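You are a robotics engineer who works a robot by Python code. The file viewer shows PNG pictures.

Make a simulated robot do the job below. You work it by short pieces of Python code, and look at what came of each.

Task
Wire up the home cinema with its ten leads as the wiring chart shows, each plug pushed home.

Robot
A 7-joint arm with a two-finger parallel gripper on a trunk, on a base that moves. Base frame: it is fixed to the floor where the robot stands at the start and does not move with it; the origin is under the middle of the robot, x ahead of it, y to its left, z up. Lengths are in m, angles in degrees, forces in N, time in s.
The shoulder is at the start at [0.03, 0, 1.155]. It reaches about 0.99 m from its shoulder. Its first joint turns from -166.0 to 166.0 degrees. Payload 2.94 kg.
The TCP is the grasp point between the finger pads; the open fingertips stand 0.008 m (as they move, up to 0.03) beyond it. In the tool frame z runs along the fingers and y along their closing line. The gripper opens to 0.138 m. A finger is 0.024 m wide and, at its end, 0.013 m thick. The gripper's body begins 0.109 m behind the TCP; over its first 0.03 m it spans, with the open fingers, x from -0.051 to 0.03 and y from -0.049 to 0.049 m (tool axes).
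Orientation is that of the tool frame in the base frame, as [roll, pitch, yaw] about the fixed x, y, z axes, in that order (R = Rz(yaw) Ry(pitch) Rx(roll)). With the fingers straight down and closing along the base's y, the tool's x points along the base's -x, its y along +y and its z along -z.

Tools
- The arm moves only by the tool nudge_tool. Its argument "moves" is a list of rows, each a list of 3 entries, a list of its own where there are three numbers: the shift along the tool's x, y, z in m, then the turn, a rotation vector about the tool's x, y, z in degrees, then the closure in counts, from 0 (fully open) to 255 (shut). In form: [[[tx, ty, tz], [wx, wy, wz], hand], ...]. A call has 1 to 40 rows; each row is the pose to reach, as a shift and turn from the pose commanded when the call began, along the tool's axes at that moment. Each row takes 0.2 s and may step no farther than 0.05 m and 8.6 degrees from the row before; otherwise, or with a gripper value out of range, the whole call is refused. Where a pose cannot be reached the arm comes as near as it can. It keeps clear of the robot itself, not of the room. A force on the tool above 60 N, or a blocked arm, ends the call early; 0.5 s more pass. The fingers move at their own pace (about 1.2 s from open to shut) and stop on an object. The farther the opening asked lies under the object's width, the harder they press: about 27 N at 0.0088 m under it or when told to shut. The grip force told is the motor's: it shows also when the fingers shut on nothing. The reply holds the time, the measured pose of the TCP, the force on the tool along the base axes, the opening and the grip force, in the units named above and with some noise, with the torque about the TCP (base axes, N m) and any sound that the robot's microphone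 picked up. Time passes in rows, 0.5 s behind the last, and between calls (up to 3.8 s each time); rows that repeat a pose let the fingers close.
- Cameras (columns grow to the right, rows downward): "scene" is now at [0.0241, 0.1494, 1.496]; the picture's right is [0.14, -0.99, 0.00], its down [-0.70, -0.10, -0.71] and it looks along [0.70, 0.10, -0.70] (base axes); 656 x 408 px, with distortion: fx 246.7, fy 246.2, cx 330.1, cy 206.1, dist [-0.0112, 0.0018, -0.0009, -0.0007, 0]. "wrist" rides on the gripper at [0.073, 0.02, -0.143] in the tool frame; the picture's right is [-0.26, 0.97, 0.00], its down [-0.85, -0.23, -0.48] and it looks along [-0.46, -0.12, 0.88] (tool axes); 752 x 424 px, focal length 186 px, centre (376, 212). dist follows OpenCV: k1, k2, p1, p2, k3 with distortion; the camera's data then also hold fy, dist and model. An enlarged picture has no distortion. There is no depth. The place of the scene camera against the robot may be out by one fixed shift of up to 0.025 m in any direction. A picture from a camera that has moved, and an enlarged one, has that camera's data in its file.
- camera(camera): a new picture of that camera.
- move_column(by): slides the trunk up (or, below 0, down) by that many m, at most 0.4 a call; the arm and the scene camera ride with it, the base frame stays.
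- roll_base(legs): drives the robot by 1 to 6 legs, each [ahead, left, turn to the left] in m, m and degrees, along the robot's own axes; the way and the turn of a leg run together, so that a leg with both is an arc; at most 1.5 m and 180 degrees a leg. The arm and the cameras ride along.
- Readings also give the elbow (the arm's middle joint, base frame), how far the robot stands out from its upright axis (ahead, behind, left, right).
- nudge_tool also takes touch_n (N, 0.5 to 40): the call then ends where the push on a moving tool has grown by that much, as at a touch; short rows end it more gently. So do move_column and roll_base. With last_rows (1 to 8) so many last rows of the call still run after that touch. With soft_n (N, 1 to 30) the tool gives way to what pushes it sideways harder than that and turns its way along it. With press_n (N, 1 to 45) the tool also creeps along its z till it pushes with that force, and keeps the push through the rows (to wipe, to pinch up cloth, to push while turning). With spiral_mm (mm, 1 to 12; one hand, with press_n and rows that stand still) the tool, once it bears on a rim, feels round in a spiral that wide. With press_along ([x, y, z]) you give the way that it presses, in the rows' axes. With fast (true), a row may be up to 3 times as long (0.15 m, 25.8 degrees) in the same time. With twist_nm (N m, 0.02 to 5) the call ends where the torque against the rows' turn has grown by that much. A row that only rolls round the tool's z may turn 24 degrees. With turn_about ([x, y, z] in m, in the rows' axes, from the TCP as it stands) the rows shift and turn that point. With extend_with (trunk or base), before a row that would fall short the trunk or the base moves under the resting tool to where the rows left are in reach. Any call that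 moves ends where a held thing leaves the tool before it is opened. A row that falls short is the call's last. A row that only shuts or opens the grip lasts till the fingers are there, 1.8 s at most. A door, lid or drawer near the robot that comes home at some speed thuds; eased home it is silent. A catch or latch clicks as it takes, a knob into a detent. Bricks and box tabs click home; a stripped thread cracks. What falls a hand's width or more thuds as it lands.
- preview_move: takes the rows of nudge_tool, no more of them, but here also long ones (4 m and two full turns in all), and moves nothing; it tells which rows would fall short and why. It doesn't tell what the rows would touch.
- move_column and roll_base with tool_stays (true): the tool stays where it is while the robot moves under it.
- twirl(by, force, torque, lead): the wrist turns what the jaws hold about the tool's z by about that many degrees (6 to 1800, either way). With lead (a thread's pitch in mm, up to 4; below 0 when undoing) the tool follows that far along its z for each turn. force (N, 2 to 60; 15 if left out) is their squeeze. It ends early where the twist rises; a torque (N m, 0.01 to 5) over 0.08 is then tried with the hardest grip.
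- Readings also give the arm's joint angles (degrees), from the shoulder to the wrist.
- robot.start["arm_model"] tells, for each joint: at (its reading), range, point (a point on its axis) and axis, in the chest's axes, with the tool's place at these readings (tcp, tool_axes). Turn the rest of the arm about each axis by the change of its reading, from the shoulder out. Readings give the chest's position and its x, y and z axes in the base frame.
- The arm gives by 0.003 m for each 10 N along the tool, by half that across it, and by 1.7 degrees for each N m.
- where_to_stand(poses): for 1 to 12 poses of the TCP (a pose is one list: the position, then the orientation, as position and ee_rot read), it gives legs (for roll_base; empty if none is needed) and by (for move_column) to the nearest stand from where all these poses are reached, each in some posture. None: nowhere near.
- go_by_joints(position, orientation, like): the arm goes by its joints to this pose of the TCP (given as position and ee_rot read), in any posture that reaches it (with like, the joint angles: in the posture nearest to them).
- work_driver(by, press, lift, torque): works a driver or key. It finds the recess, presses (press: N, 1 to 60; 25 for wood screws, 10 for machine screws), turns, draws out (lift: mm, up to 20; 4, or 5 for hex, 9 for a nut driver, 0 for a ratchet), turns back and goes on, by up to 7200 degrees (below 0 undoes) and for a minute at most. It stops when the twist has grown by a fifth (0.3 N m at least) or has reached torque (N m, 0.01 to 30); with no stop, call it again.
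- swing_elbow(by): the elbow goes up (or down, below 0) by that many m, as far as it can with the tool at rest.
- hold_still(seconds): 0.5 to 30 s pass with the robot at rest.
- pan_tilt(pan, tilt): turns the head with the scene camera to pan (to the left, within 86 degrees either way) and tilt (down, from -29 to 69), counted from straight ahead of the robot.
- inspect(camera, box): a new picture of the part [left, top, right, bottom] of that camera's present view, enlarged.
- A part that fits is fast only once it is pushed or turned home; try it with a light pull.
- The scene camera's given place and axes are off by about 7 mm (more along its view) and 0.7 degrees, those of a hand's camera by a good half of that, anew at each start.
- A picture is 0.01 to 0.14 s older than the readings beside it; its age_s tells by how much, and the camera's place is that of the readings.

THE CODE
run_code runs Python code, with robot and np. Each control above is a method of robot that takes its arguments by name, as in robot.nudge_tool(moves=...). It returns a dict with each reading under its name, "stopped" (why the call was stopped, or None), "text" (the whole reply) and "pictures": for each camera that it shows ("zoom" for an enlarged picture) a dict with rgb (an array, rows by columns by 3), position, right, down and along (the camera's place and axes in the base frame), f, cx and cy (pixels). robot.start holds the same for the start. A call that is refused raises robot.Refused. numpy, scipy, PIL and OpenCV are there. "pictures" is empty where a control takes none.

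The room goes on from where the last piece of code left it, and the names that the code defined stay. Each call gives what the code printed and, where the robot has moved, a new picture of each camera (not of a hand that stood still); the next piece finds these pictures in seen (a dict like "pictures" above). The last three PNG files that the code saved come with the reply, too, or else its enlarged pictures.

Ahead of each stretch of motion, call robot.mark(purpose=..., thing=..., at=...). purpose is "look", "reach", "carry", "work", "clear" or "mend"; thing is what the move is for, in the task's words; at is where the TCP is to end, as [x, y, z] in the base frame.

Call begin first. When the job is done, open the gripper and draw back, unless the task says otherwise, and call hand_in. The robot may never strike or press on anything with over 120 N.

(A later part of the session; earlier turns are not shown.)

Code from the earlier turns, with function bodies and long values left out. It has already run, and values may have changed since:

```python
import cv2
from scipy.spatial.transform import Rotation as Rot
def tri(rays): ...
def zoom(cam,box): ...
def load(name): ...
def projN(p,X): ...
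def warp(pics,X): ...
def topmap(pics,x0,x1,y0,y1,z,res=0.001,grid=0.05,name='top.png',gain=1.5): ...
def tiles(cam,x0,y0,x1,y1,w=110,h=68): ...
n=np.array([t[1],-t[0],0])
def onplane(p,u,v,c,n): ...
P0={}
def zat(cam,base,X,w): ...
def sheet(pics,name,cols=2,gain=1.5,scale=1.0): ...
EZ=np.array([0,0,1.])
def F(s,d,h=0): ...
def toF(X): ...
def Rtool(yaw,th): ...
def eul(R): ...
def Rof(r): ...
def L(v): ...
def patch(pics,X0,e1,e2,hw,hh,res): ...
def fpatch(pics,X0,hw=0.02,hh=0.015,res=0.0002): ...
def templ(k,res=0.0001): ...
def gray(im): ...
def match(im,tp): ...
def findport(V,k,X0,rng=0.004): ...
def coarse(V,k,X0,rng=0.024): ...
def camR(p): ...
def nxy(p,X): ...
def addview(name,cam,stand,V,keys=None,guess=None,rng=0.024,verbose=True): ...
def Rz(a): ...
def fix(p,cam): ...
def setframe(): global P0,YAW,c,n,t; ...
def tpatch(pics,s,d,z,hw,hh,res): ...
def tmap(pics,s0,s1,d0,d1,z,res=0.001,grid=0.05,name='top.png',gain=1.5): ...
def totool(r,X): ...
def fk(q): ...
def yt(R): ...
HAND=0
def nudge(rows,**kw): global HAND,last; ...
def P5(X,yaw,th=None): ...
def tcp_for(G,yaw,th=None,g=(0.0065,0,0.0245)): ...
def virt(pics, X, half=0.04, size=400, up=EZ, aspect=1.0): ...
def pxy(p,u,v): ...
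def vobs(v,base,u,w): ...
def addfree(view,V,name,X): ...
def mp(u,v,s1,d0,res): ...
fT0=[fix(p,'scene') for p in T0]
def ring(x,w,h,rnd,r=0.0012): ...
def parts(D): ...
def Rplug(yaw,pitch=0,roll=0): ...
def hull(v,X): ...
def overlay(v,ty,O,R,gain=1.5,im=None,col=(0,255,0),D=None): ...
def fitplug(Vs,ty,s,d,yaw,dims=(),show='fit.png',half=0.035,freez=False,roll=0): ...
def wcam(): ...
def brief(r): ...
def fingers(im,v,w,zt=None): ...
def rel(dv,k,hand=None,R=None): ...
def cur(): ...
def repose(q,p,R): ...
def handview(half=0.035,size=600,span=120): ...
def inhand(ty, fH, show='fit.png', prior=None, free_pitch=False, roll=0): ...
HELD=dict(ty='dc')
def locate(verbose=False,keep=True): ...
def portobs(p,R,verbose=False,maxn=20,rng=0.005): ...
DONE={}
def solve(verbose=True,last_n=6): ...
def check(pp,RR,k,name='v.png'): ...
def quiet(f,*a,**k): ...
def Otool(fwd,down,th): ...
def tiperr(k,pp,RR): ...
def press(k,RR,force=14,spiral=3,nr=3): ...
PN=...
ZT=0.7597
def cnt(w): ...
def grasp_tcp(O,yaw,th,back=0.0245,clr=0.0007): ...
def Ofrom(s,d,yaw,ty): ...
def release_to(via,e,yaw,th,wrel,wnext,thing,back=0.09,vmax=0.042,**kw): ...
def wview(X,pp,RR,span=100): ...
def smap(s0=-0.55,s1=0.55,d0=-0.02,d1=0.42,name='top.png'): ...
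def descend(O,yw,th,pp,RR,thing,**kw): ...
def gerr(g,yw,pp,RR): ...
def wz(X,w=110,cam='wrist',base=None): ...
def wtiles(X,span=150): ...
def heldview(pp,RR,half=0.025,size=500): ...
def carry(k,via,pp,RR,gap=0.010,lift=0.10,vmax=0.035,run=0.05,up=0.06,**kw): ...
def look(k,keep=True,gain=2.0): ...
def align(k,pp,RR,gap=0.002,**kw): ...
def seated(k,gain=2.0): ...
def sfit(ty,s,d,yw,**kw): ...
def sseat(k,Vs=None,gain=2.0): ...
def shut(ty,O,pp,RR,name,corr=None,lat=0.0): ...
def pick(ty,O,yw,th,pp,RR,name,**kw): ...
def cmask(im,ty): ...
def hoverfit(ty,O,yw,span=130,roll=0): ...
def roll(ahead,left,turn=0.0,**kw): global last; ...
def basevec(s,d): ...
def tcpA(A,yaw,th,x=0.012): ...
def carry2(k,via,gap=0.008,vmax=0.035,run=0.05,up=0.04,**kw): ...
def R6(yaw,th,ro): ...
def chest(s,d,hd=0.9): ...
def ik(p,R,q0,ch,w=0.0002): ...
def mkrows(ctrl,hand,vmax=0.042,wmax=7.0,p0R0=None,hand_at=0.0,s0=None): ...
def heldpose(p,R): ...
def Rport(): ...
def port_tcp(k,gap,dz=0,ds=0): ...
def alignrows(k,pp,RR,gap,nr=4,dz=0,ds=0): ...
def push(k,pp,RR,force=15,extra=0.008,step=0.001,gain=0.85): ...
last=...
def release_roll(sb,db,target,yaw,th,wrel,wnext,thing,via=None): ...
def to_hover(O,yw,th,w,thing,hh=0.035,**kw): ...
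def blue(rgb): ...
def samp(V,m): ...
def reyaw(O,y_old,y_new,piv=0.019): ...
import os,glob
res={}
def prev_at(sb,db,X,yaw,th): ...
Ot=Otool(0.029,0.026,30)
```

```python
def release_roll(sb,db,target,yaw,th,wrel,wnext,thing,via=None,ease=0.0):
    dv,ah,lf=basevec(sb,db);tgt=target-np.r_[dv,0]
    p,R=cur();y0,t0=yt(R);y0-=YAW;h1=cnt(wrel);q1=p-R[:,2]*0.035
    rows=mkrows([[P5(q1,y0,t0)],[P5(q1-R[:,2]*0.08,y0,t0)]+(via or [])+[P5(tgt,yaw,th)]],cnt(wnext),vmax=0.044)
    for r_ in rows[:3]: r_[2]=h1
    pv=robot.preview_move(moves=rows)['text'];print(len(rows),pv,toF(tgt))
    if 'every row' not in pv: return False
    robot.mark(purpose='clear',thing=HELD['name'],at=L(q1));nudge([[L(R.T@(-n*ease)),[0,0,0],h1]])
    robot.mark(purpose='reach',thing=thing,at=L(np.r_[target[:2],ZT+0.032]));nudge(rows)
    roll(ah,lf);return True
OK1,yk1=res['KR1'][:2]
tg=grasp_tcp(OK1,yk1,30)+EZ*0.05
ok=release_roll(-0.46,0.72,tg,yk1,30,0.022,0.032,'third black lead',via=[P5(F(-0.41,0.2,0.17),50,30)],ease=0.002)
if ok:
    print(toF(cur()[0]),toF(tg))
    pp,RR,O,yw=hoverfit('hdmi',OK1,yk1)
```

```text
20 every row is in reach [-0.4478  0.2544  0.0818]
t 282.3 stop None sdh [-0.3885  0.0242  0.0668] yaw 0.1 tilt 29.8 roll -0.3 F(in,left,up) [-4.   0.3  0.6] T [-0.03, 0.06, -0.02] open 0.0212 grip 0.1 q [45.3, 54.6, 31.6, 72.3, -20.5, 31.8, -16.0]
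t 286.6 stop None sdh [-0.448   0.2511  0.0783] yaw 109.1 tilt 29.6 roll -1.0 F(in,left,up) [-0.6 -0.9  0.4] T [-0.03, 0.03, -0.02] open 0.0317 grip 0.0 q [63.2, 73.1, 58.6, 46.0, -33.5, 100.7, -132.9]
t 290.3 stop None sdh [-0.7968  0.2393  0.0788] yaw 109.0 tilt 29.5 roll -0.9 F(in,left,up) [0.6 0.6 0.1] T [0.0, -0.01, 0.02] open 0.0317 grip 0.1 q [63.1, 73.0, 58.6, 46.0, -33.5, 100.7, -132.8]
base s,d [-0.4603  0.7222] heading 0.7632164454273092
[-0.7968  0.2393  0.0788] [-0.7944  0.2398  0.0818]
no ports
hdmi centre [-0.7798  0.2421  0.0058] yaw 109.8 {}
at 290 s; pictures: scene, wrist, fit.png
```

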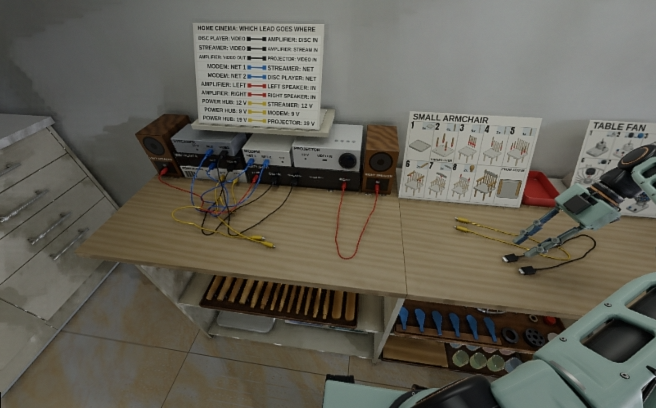

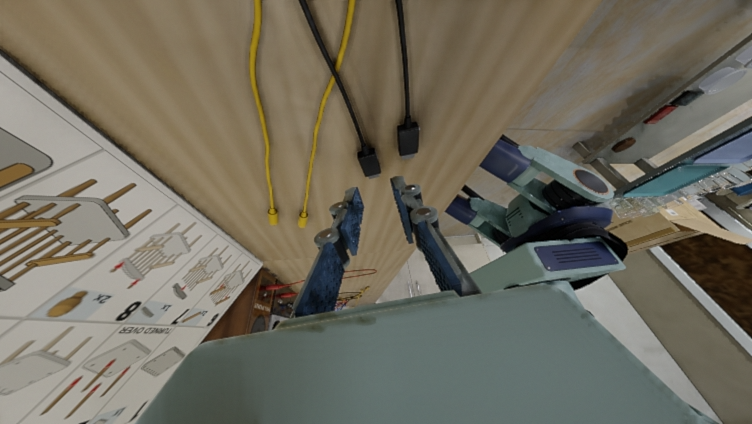

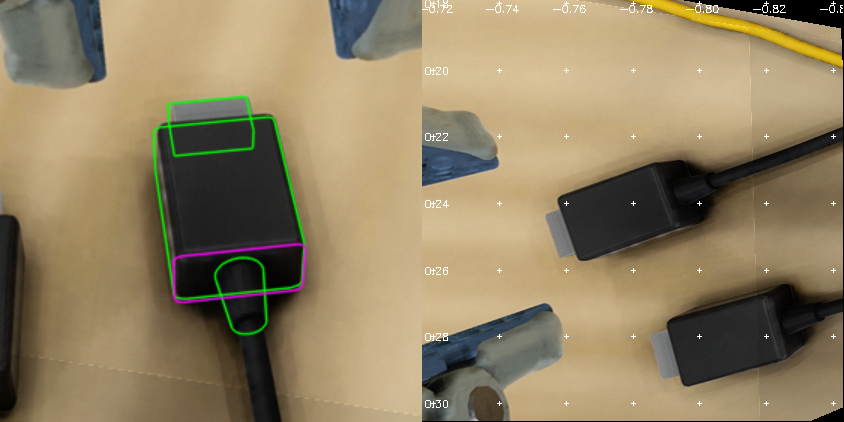

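```python
O=O+Rplug(yw)[:,0]*0.0005
pp,RR=pick('hdmi',O,yw,30,pp,RR,'third black lead',clr=0.0015)
```

```text
t 292.1 stop None sdh [-0.7923  0.2385  0.0327] yaw 109.5 tilt 30.3 roll -0.1 F(in,left,up) [-0.1 -0.1  0.8] T [0.06, 0.05, -0.01] open 0.0317 grip 0.1 q [62.0, 76.6, 56.5, 45.9, -34.5, 98.0, -133.7]
no ports
grasp err (along,left,up) mm [0.2 0.8 0.1] A over table 1.6
t 292.6 stop None sdh [-0.7921  0.2378  0.0327] yaw 109.9 tilt 30.2 roll -0.1 F(in,left,up) [ 0.4 -0.3  0.3] T [-0.01, 0.02, -0.01] open 0.0212 grip 27.2 q [61.7, 76.7, 56.5, 45.6, -34.6, 98.3, -134.2]
  > mean force: [-0.12, 0.09, -0.08]
no ports
held fwd/down [ 0.0285  0.     -0.0269] 30.238668489517558
at 293 s; pictures: scene, wrist, v.png
```

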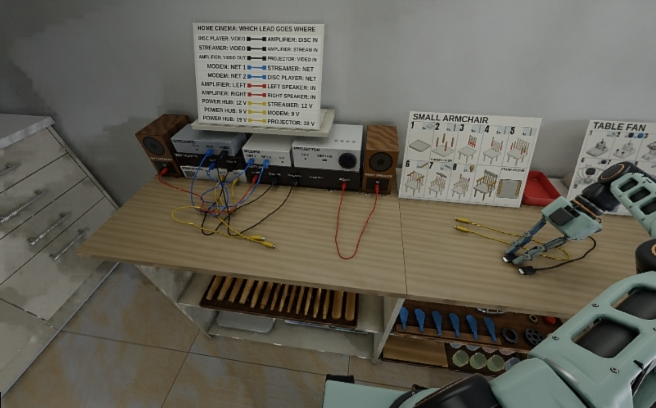

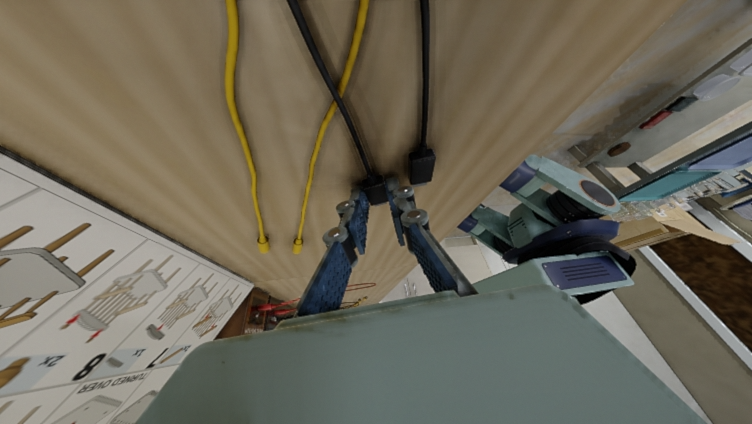

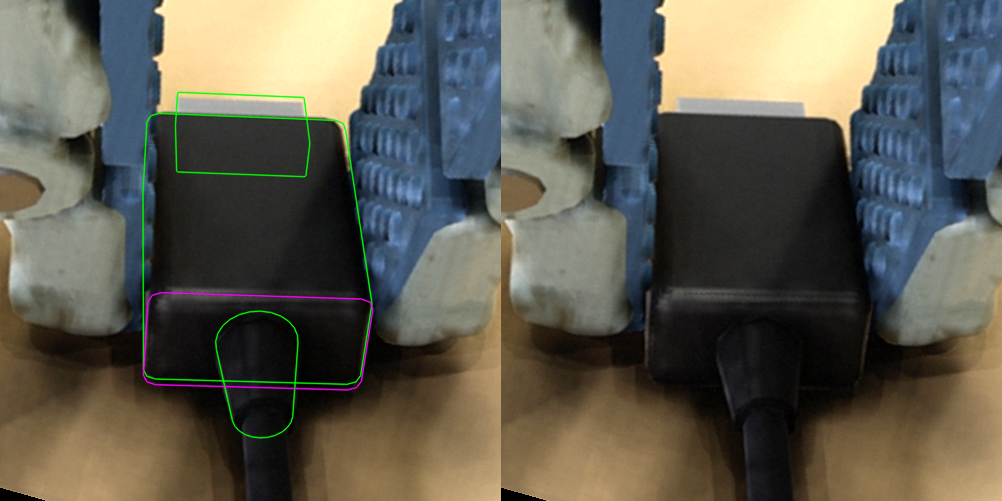

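```python
HELD['O']=Otool(0.0285,0.0271,HELD['th']);HELD['O'][1]=0.0001;th=HELD['th']
r=carry2('aOUT',[P5(F(-0.79,0.22,0.20),108,th),P5(F(-0.62,0.16,0.26),95,th),P5(F(-0.35,0.17,0.24),70,th),P5(F(-0.17,0.19,0.20),20,th)],gap=0.008,vmax=0.036)
if r: pp,RR=r
T=smap(-1.0,0.0)
```

```text
27 every row is in reach
t 298.5 stop None sdh [-0.1649  0.0421  0.0627] yaw -0.3 tilt 30.2 roll 0.1 F(in,left,up) [-0.8 -0.3  0.1] T [-0.03, 0.03, -0.01] open 0.0212 grip 26.7 q [-28.0, 48.5, 2.1, 77.6, -32.3, 31.2, 54.6]
locate 1 ports, shift sdh [-0.2 -0.1 -0.2] rot [-0.  0. -0.] max res 0.00 mm
tip-port sdh mm [-2.   5.  -3.4] plug yaw/pitch/roll [-0.3 -0.   0.1]
at 299 s; pictures: scene, wrist, v.png, top.png
```

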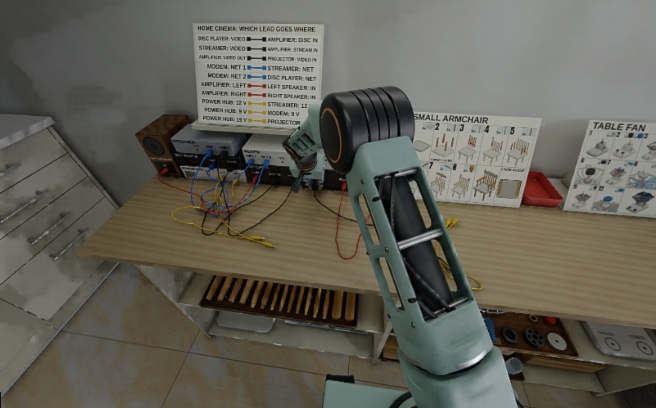

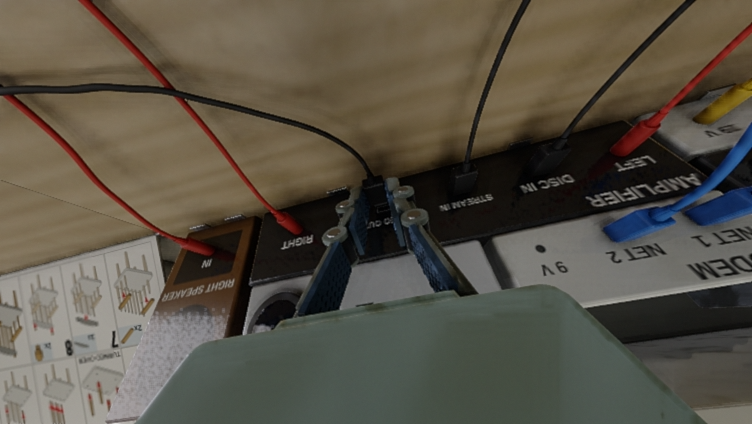

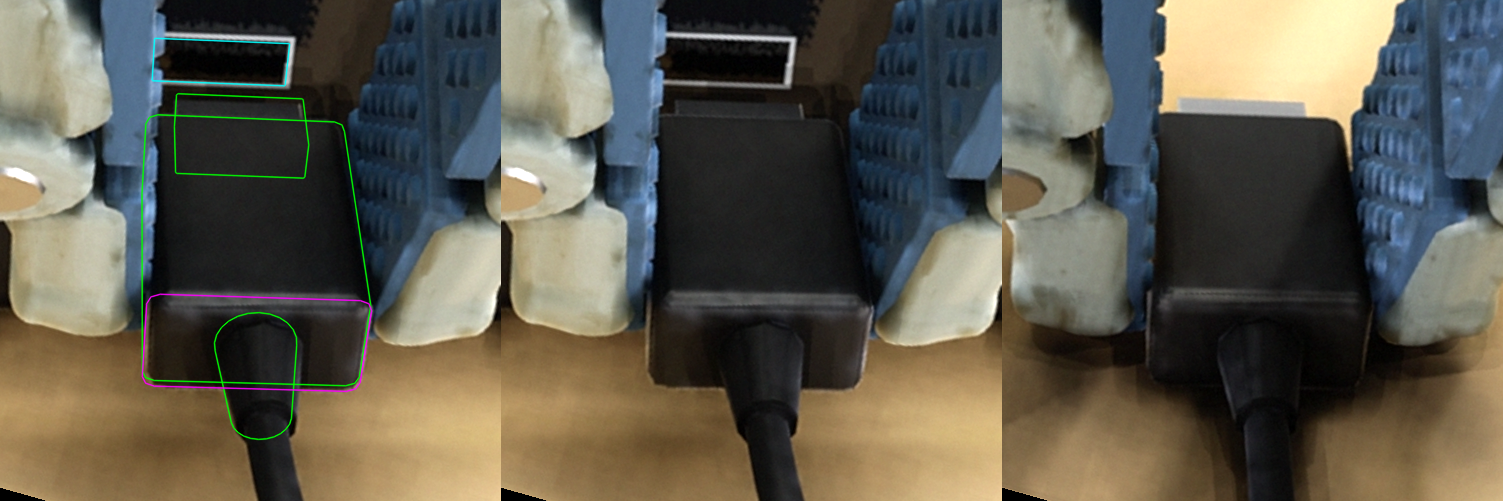

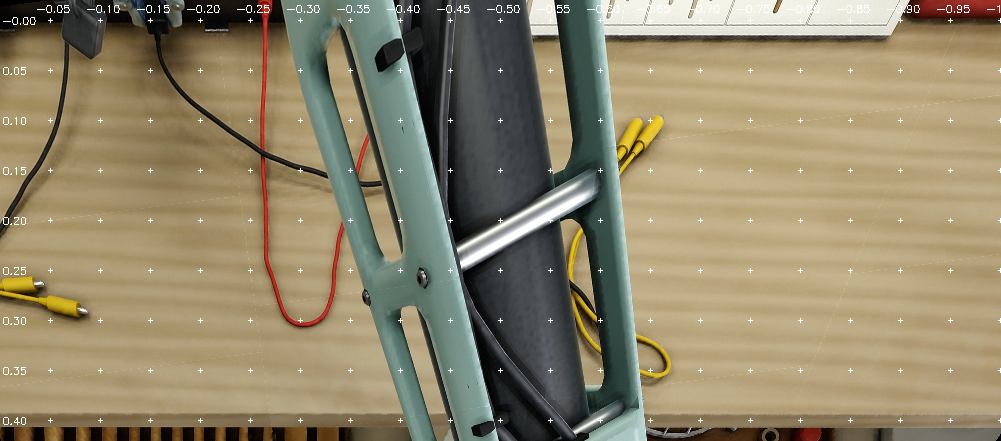

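```python
HELD['O'][1]=0.0002
push('aOUT',pp,RR,gain=0.92)
pp,RR=seated('aOUT')
```

```text
t 303.6 stop stopped in row 21: the force on the tool changed by as much as was asked; the commanded pose now lies on the row's line, as far along as the tool got sdh [-0.1622  0.0281  0.0667] yaw -0.4 tilt 29.9 roll -0.4 F(in,left,up) [-4.  -0.5  1.4] T [-0.01, 0.04, -0.02] open 0.0212 grip 26.6 q [-27.1, 50.5, 3.2, 72.8, -31.3, 34.2, 52.2]
  > heard: snap
  > stopped in row 21: the force on the tool changed by as much as was asked; the commanded pose now lies on the row's line, as far along as the tool got
locate 2 ports, shift sdh [-0.4  0.5 -0.4] rot [-0.03 -0.    0.01] max res 0.03 mm
tip-port sdh mm [ 0.1 -8.2  0.2] plug yaw/pitch/roll [-0.4 -0.3 -0.4]
seated plug would be in hand at [ 0.0288  0.     -0.0273] assumed [ 0.0285  0.0002 -0.0271]
at 304 s; pictures: scene, wrist, v.png
```

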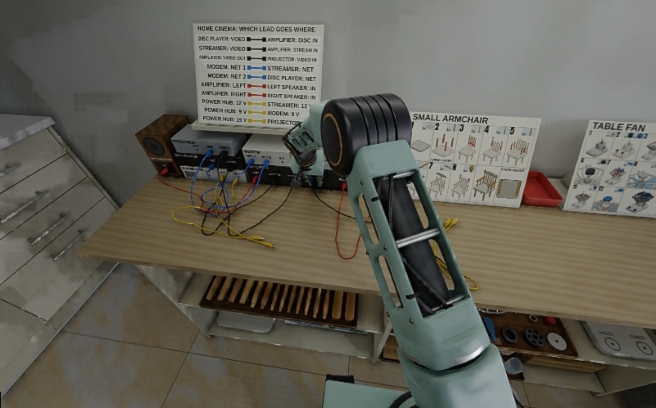

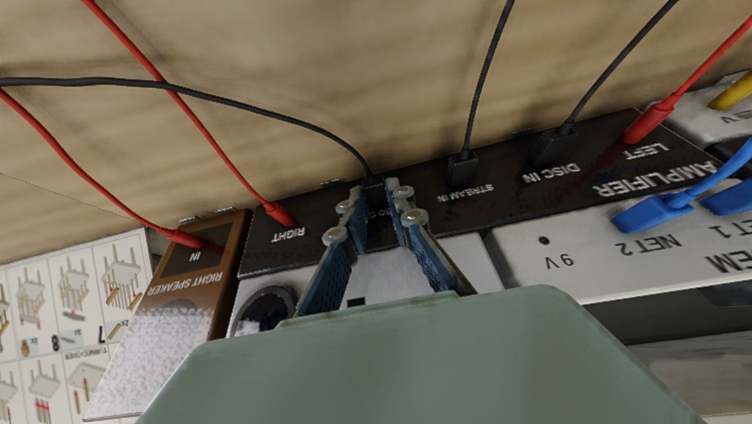

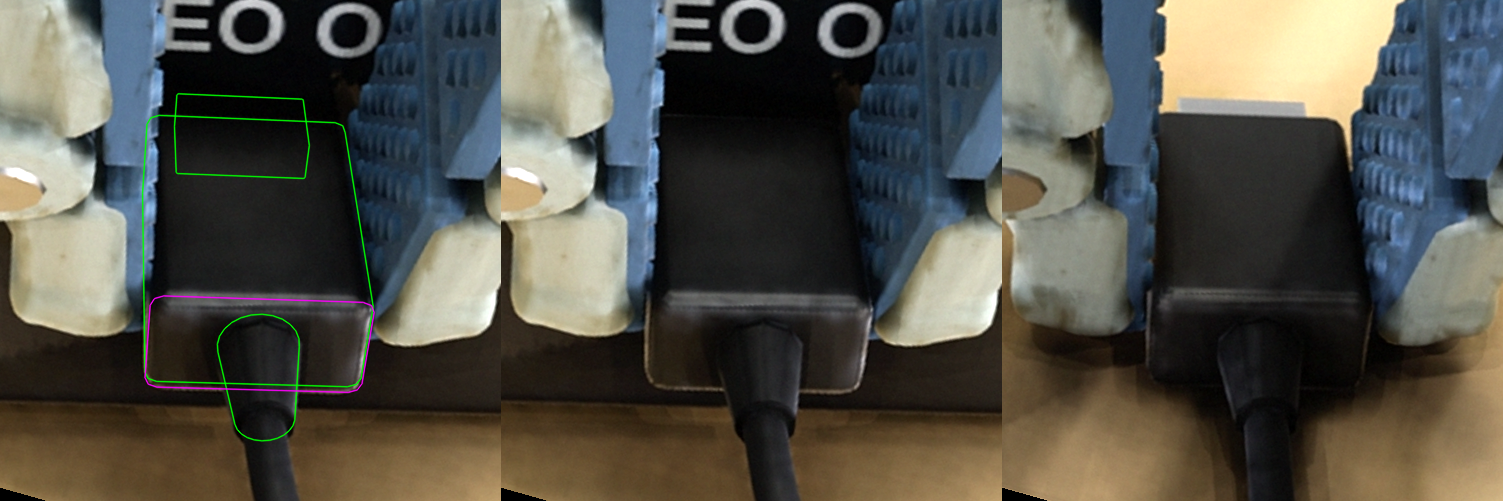

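```python
DONE['aOUT']='KR1'
p,R=cur();y0,t0=yt(R);y0-=YAW;h1=cnt(0.031);q1=p-R[:,2]*0.035
tg=F(-0.50,0.22,0.13)
rows=mkrows([[P5(q1,y0,t0)],[P5(q1-R[:,2]*0.08,y0,t0),P5(F(-0.35,0.18,0.19),-35,30),P5(tg,-60,30)]],cnt(0.032),vmax=0.044)
for r_ in rows[:3]: r_[2]=h1
pv=robot.preview_move(moves=rows)['text'];print(len(rows),pv)
if 'every row' in pv:
    robot.mark(purpose='clear',thing=HELD['name'],at=L(q1));nudge([[[0,0,0],[0,0,0],h1]])
    robot.mark(purpose='reach',thing='third black lead',at=L(F(-0.58,0.31,0.032)));nudge(rows)
    T=smap(-0.85,-0.2)
    pp,RR=cur();Hh=wview(F(-0.6,0.26,0),pp,RR,330)
    tmap(Hh,-0.8,-0.4,0.04,0.44,ZT+0.005,res=0.0005,grid=0.05,name='fit.png')
```

```text
14 every row is in reach
t 304.6 stop None sdh [-0.1621  0.0282  0.0667] yaw -0.4 tilt 30.0 roll -0.4 F(in,left,up) [0.  0.  0.6] T [0.0, 0.01, 0.01] open 0.0306 grip 0.0 q [-27.2, 50.4, 3.1, 73.0, -31.4, 34.0, 52.3]
  > mean force: [-0.02, 0.07, 0.06]
t 308.1 stop None sdh [-0.5009  0.2188  0.1273] yaw -59.8 tilt 30.1 roll 0.3 F(in,left,up) [-0.4 -0.8  0.2] T [0.0, -0.02, -0.01] open 0.0306 grip 0.0 q [-30.1, 20.0, -23.0, 117.9, -34.6, 37.4, 96.4]
at 308 s; pictures: scene, wrist, top.png, fit.png
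```

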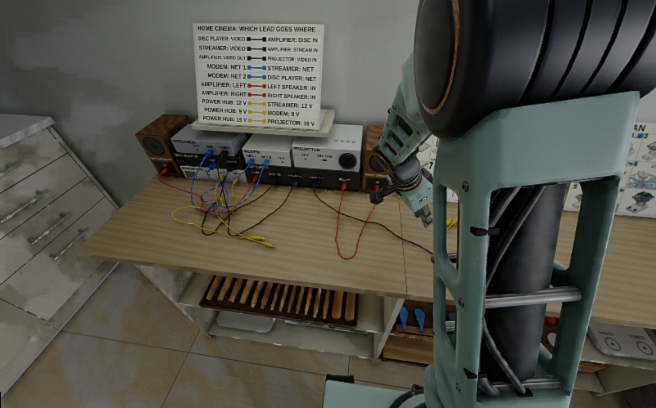

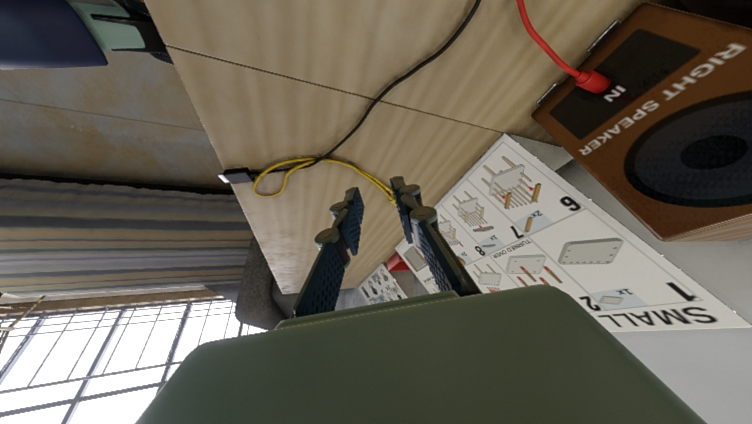

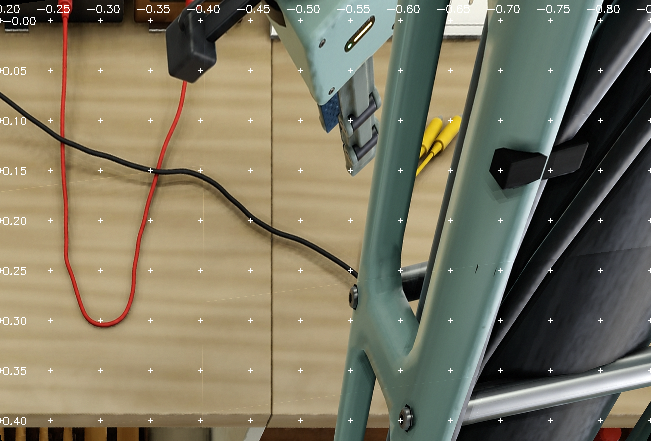

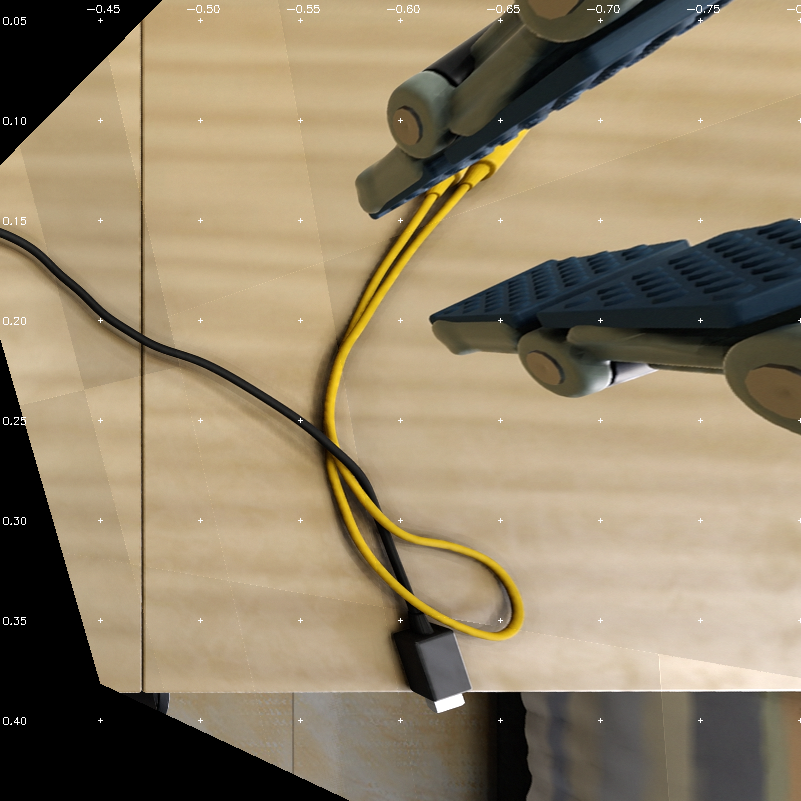

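```python
Hz=wview(F(-0.615,0.36,0.005),pp,RR,100)
ims=[]
for ro in (0,90):
    O_,y_,im=fitplug([Hz],'hdmi',-0.617,0.368,-160,show=None,roll=ro);ims+=im
    if ro==0: OK2,yk2=O_,y_
vy=virt(Hz,F(-0.61,0.34,0.005),0.07,560)
sheet([cv2.resize(i,(561,561)) for i in ims]+[vy['rgb']],'fit.png',gain=1,cols=3)
e=grasp_tcp(OK2,yk2,30)+EZ*0.035
rows=mkrows([P5(F(-0.58,0.30,0.14),(yk2-60)/2-20,30),P5(e+EZ*0.05,yk2,30),P5(e,yk2,30)],cnt(0.031))
print(len(rows),robot.preview_move(moves=rows)['text'],toF(e))
print(last['text'])
```

```text
hdmi centre [-0.6134  0.3697  0.0058] yaw -155.7 {}
hdmi centre [-0.6105  0.3723  0.0105] yaw -155.9 {}
17 every row is in reach [-0.6077  0.3573  0.0668]
clock: 308.1
position: [0.6635, -0.0209, 0.8868]
ee_rot: [179.6, 30.1, 126.8]
force: [-0.3, -0.8, 0.2]
torque: [0.0, -0.02, -0.01]
opening: 0.0306
grip_force: 0.0
joint angles: [-30.1, 20.0, -23.0, 117.9, -34.6, 37.4, 96.4]
elbow: [0.3164, 0.0435, 1.3517]
joints allow a turn about the tool's z of: [160.0, -280.0]
trunk travel left (down, up): [-0.243, 0.211]
robot x, y, heading: [0.1591, -0.0402, 7.6]
stands out: [0.541, 0.283, 0.283, 0.283]
chest position: [0.1577, -0.0417, 1.0232]
chest axes: [[0.9913, 0.1314, 0.0001], [-0.1314, 0.9913, 0.0], [-0.0001, 0.0, 1.0]]
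head pan, tilt: [7.9, 44.7]
at 308 s; pictures: scene, wrist, fit.png
```

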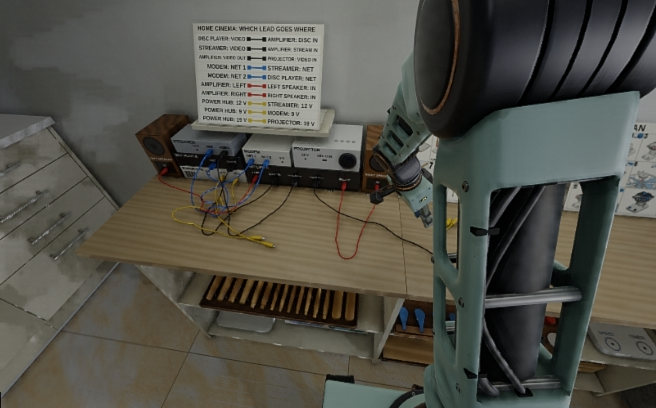

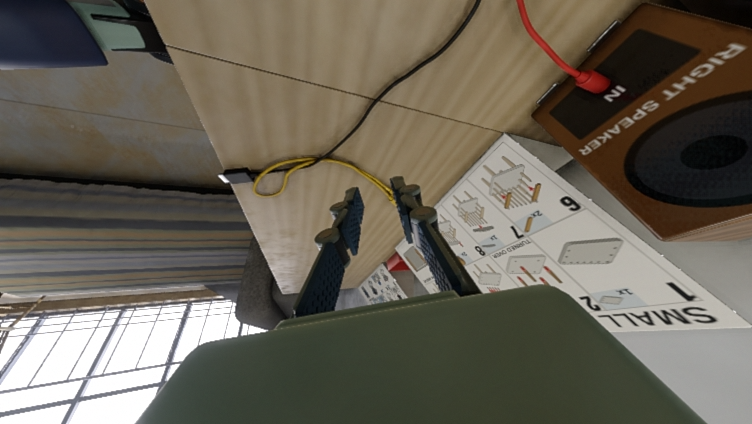

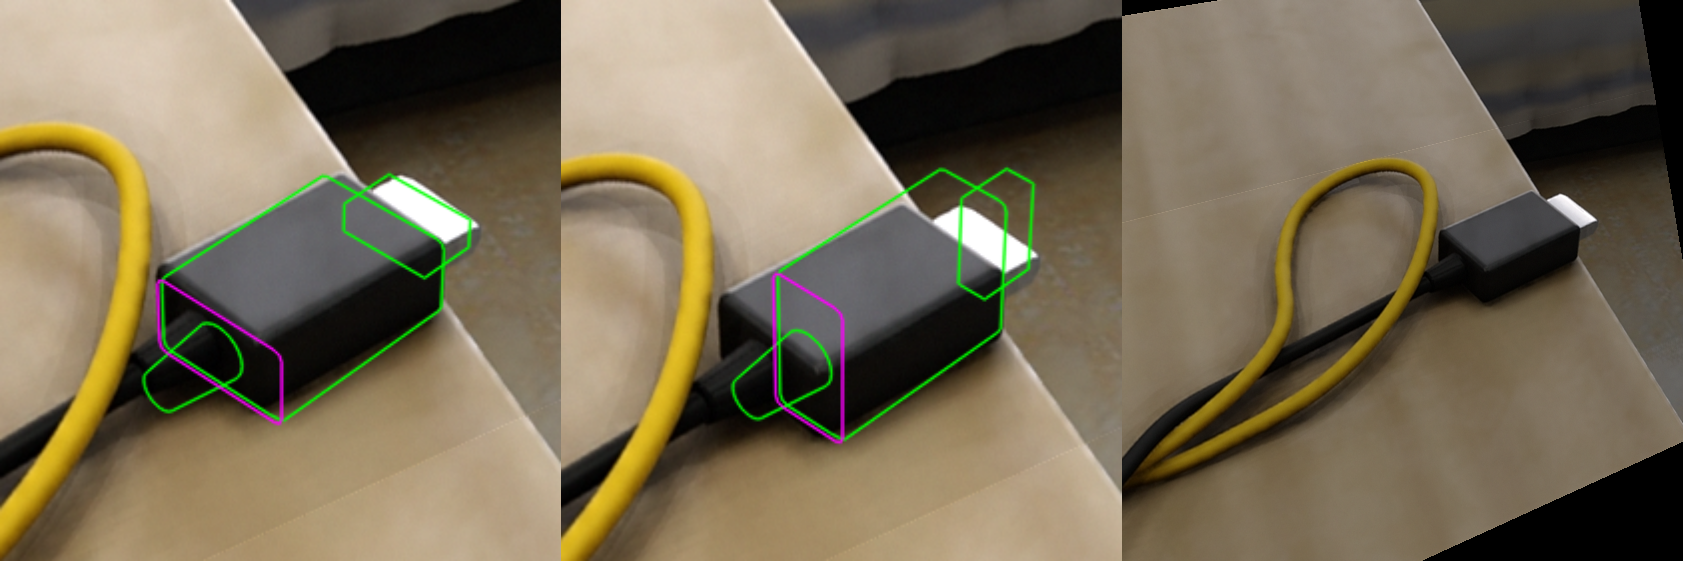

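```python
yk2=-161.0;OK2=F(-0.6152,0.3702,0.00575)+Rplug(yk2)[:,0]*0.015
e=grasp_tcp(OK2,yk2,30)+EZ*0.035
rows=mkrows([P5(F(-0.58,0.30,0.14),-130,30),P5(e+EZ*0.05,yk2,30),P5(e,yk2,30)],HAND)
pv=robot.preview_move(moves=rows)['text'];print(len(rows),pv)
if 'every row' in pv:
    robot.mark(purpose='reach',thing='third black lead',at=L(e-EZ*0.035));nudge(rows)
    pp,RR,O,yw=hoverfit('hdmi',OK2,yk2,span=160)
```

```text
18 every row is in reach
t 312.0 stop None sdh [-0.6102  0.3582  0.0677] yaw -161.2 tilt 30.2 roll -0.1 F(in,left,up) [ 0.3 -0.2 -0.9] T [0.02, 0.03, 0.03] open 0.0306 grip 0.1 q [-13.4, 38.0, -34.6, 106.5, 2.9, 65.8, 140.4]
no ports
hdmi centre [-0.6134  0.3732  0.0058] yaw -164.0 {}
at 312 s; pictures: scene, wrist, fit.png
```

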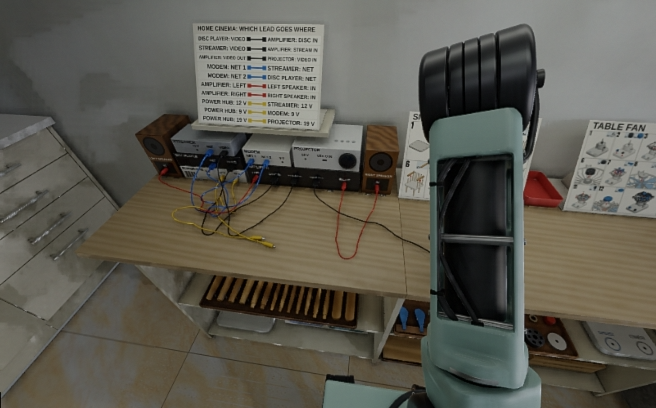

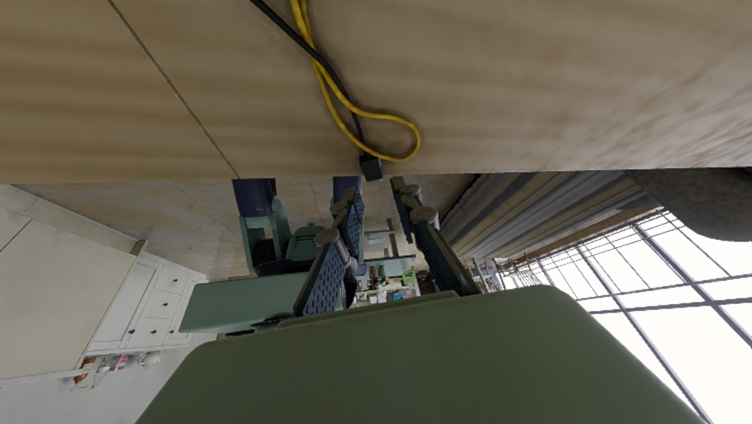

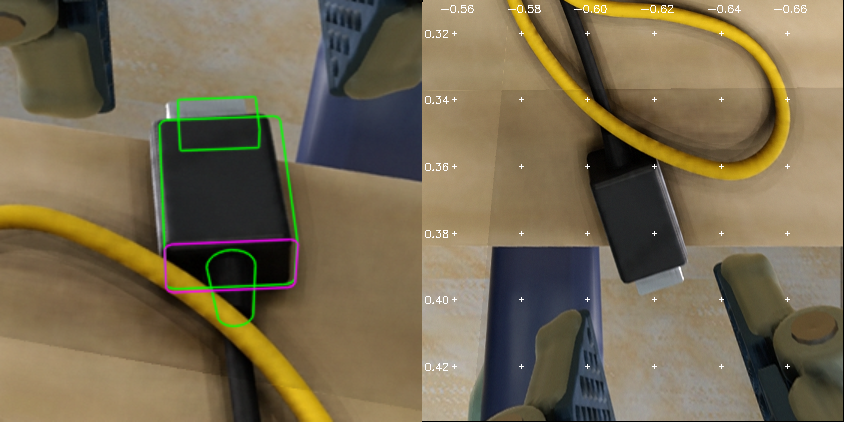

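```python
Hn=wview(F(-0.615,0.36,0.005),pp,RR,170)
yw2=-162.2;u=Rplug(yw2)[:,0];lf_=Rplug(yw2)[:,1]
O2_=O+Rplug(yw)[:,1]*0.0011
va=virt(Hz,O2_-u*0.02,0.04,500);vb=virt(Hn,O2_-u*0.02,0.04,500)
sheet([overlay(va,'hdmi',O2_,Rplug(yw2),gain=1.6),overlay(vb,'hdmi',O2_,Rplug(yw2),gain=1.6)],'fit.png',gain=1)
def yel(rgb):
    r=rgb.astype(float);return ((r[...,2]<0.35*r[...,0])&(r[...,0]>50)).astype(np.float32)
G=np.array([[a_,l_,h_] for a_ in np.arange(-0.06,0.0,0.0005) for l_ in np.arange(-0.03,0.041,0.005) for h_ in np.arange(0,0.02,0.0005)])
X=np.r_[O2_[:2],ZT]+G[:,:1]*u+G[:,1:2]*lf_+G[:,2:]*EZ
hit=(samp(va,yel(va['rgb']))*samp(vb,yel(vb['rgb'])))>0
for l_ in np.arange(-0.03,0.041,0.005):
    q=G[hit&(abs(G[:,1]-l_)<0.001)]
    if len(q): print(round(l_,3),len(q),np.round(np.median(q,0)*1000,1),np.round(q[:,0].max()*1000,1))
```

```text
-0.005 181 [-56.  -5.  11.] -52.5
0.0 139 [-48.5   0.   11.5] -45.5
0.005 132 [-42.5   5.   12.5] -40.0
0.01 121 [-37.5  10.   12.5] -35.0
0.015 122 [-33.2  15.   13. ] -31.0
0.02 120 [-29.5  20.   13. ] -27.5
0.025 142 [-27.  25.  14.] -23.5
0.03 146 [-26.   30.   14.5] -20.5
0.035 81 [-24.   35.   12.5] -18.5
0.04 8 [-16.2  40.    3.3] -15.5
at 312 s; pictures: fit.png
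```

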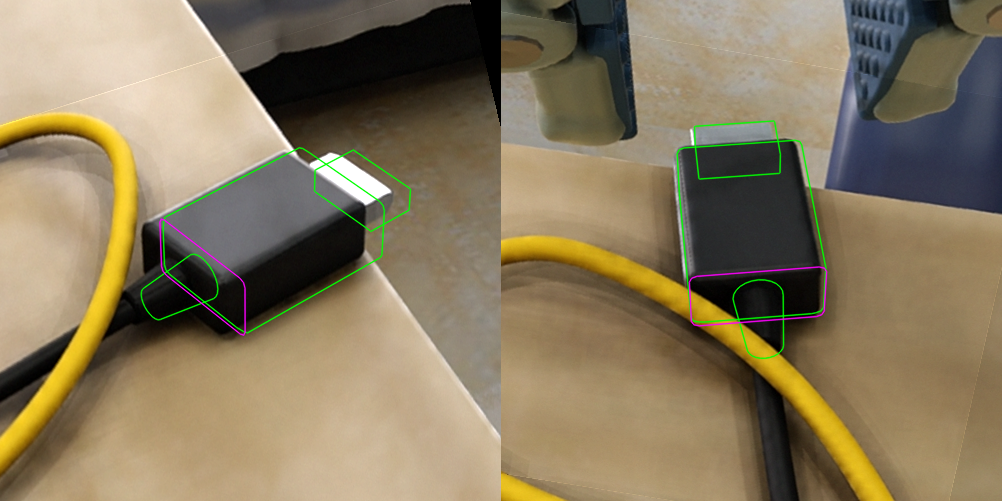

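```python
O2_=O2_-u*0.001+lf_*0.0003
g=grasp_tcp(O2_,yw2,30,clr=0.0028)
rows=mkrows([[P5(g+u*0.012+EZ*0.025,yw2,30),P5(g+u*0.012+EZ*0.001,yw2,30),P5(g+u*0.012,yw2,30),P5(g,yw2,30)]],HAND,vmax=0.007,p0R0=(pp,RR))
print(len(rows),robot.preview_move(moves=rows)['text'])
robot.mark(purpose='reach',thing='third black lead',at=L(g));nudge(rows,touch_n=5)
pp,RR=cur();print(gerr(g,yw2,pp,RR))
Hm=wview(O2_-u*0.02,pp,RR,170)
vc=virt(Hm,O2_-u*0.02,0.04,500)
sheet([overlay(vb,'hdmi',O2_,Rplug(yw2),gain=1.6),overlay(vc,'hdmi',O2_,Rplug(yw2),gain=1.6),np.clip(vc['rgb']*1.6,0,255)],'fit.png',gain=1,cols=3)
```

```text
10 every row is in reach
t 314.6 stop None sdh [-0.6109  0.3581  0.0331] yaw -162.2 tilt 29.7 roll -0.1 F(in,left,up) [-0.6  0.4  1. ] T [-0.01, 0.03, 0.02] open 0.0306 grip 0.1 q [-12.2, 41.6, -33.4, 107.2, 5.2, 61.5, 140.6]
grasp err (along,left,up) mm [-0.5  1.3 -0.8] A over table 2.0
[-0.0005  0.0013 -0.0008]
at 315 s; pictures: scene, wrist, fit.png
```

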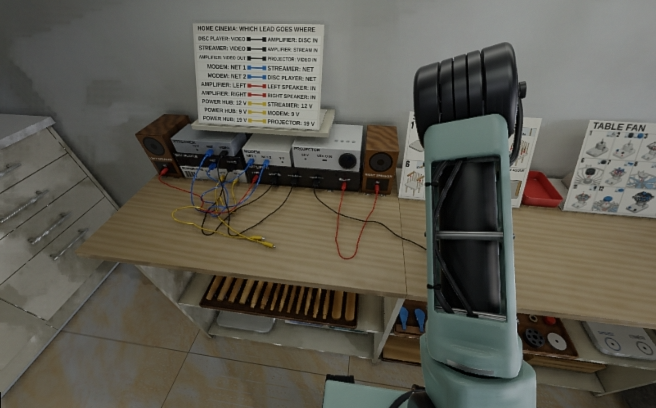

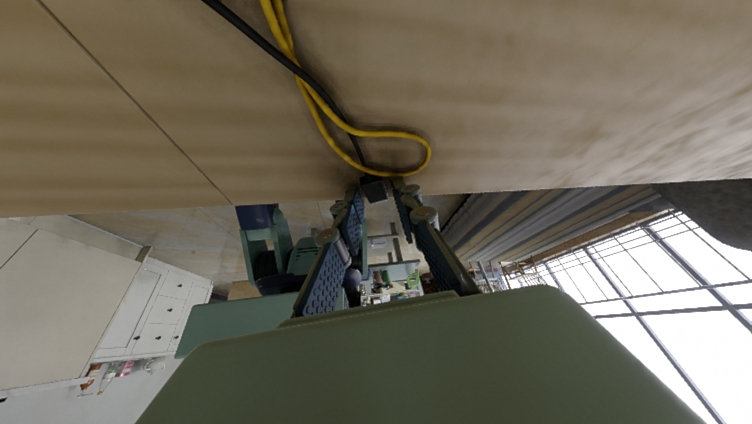

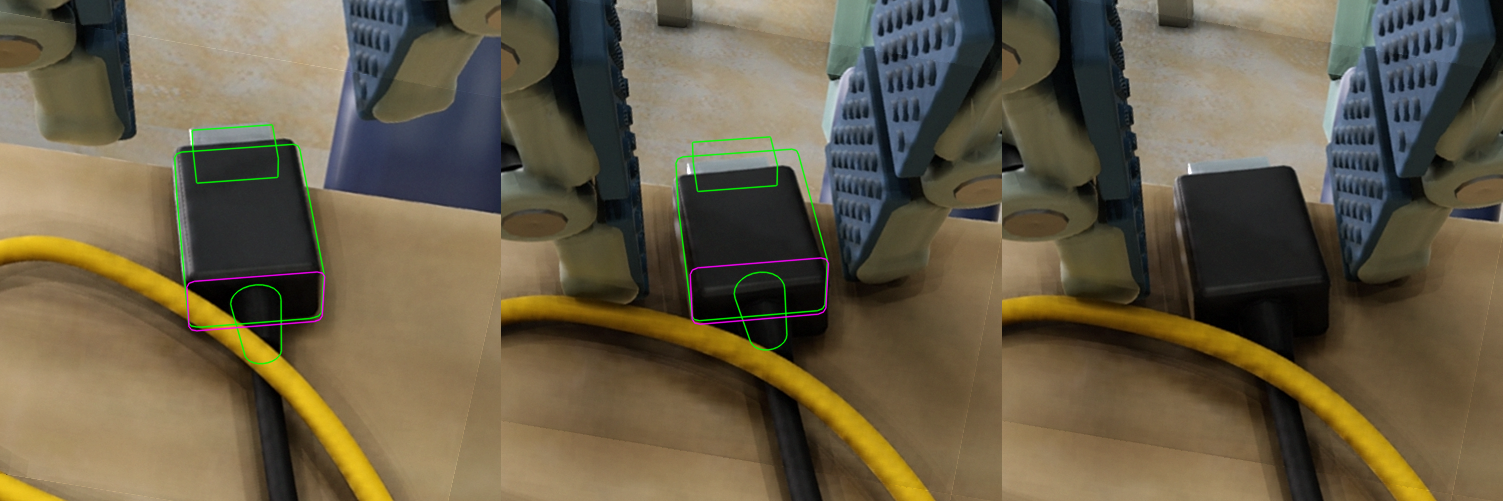

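```python
O3=O2_-u*0.0058+lf_*0.0004
g=grasp_tcp(O3,yw2,30,clr=0.0019)-u*0.0012
rows=mkrows([P5(g,yw2,30)],HAND,vmax=0.005,p0R0=(pp,RR))
robot.mark(purpose='reach',thing='third black lead',at=L(g));nudge(rows,touch_n=5)
pp,RR=cur();print(gerr(g,yw2,pp,RR))
Hm=wview(O3-u*0.02,pp,RR,170)
vd=virt(Hm,O3-u*0.02,0.04,500)
sheet([overlay(vc,'hdmi',O3,Rplug(yw2),gain=1.6),overlay(vd,'hdmi',O3,Rplug(yw2),gain=1.6),np.clip(vd['rgb']*1.6,0,255)],'fit.png',gain=1,cols=3)
```

```text
t 315.5 stop None sdh [-0.6073  0.352   0.034 ] yaw -162.1 tilt 30.3 roll 0.4 F(in,left,up) [-0.5  0.4  0.3] T [0.01, 0.02, -0.01] open 0.0306 grip 0.0 q [-12.8, 42.5, -33.3, 105.8, 5.2, 62.6, 141.4]
grasp err (along,left,up) mm [-0.5 -0.7  1. ] A over table 2.9
[-0.0005 -0.0007  0.001 ]
at 316 s; pictures: scene, wrist, fit.png
```

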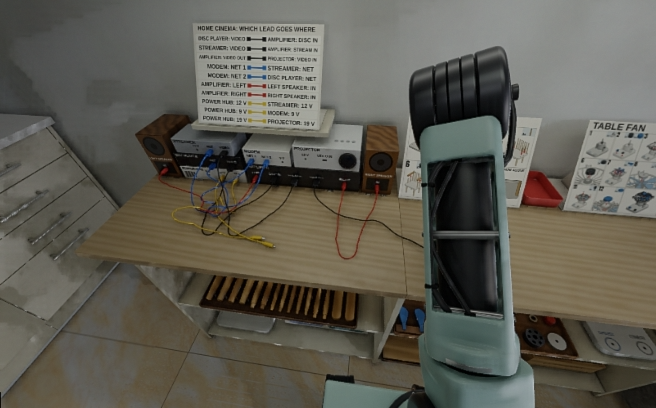

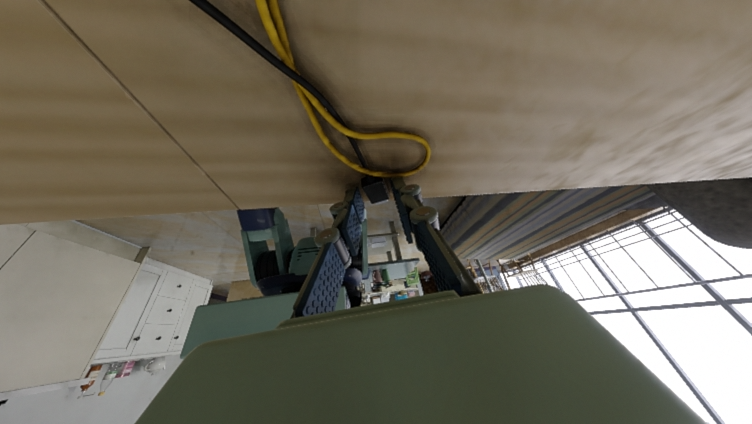

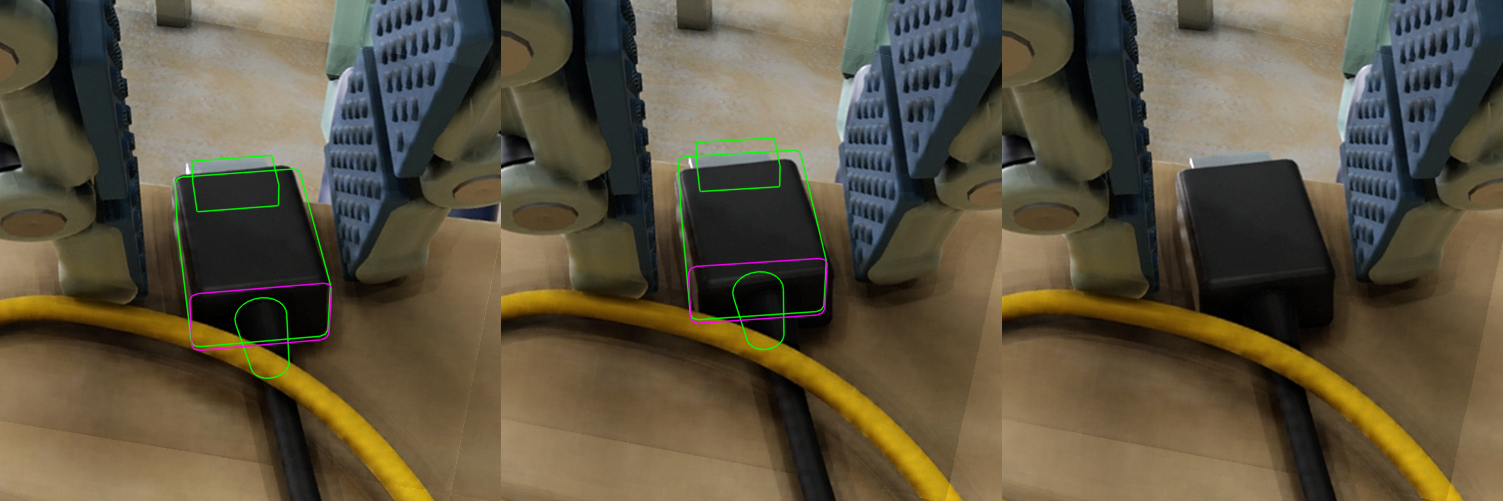

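```python
O4=O3-u*0.0038
pp,RR=shut('hdmi',O4,pp,RR,'third black lead',corr=-u*0.0012-EZ*0.0012+lf_*0.0008)
```

```text
t 316.4 stop None sdh [-0.6071  0.3509  0.0326] yaw -162.1 tilt 30.3 roll 0.4 F(in,left,up) [-0.3  0.  -0.2] T [0.01, 0.01, -0.01] open 0.0215 grip 26.9 q [-12.7, 42.7, -33.3, 105.6, 5.3, 62.6, 141.5]
no ports
held fwd/down [ 0.0276  0.     -0.0268] 30.309172331266176
at 316 s; pictures: scene, wrist, v.png
```

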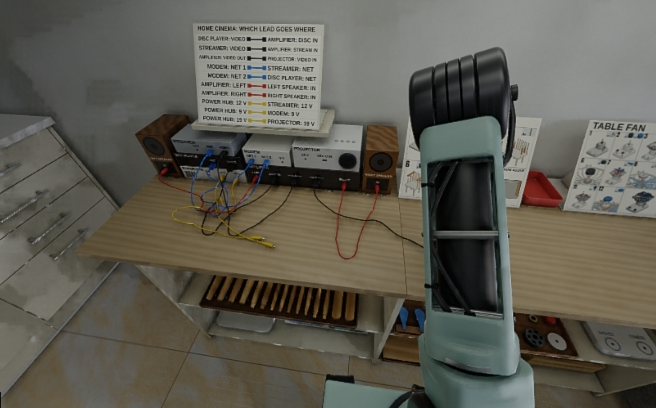

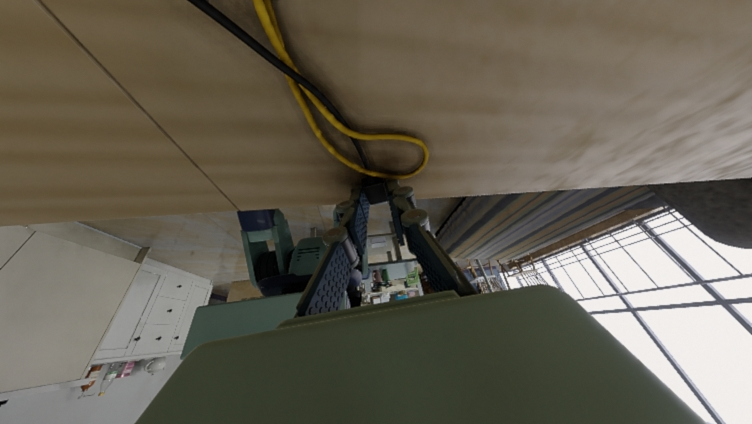

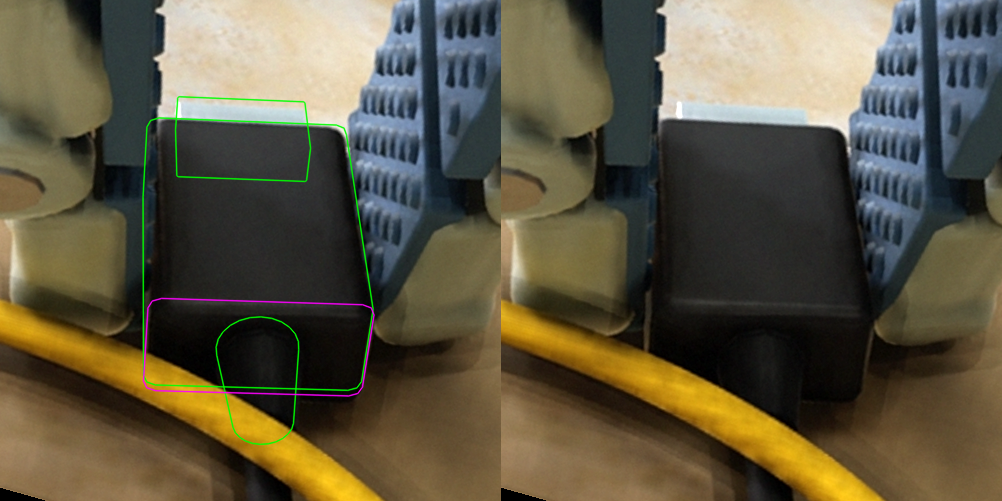

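```python
HELD['O']=Otool(0.0272,0.0269,HELD['th']);th=HELD['th']
rows=mkrows([P5(F(-0.68,0.30,0.08),-150,th),P5(F(-0.67,0.22,0.22),-130,th),P5(F(-0.54,0.21,0.27),-100,th)],255,vmax=0.03)
pv=robot.preview_move(moves=rows)['text'];print(len(rows),pv)
if 'every row' in pv:
    robot.mark(purpose='carry',thing='third black lead to '+PN['pVID'],at=L(port_tcp('pVID',0.008)));nudge(rows)
```

```text
15 every row is in reach
t 319.7 stop None sdh [-0.5426  0.2102  0.2708] yaw -99.9 tilt 29.7 roll 0.1 F(in,left,up) [-0.5 -0.6  0.4] T [0.01, -0.05, -0.02] open 0.0215 grip 26.5 q [-25.6, 23.8, -27.5, 86.5, -18.9, 78.2, 105.1]
at 320 s; pictures: scene, wrist
```

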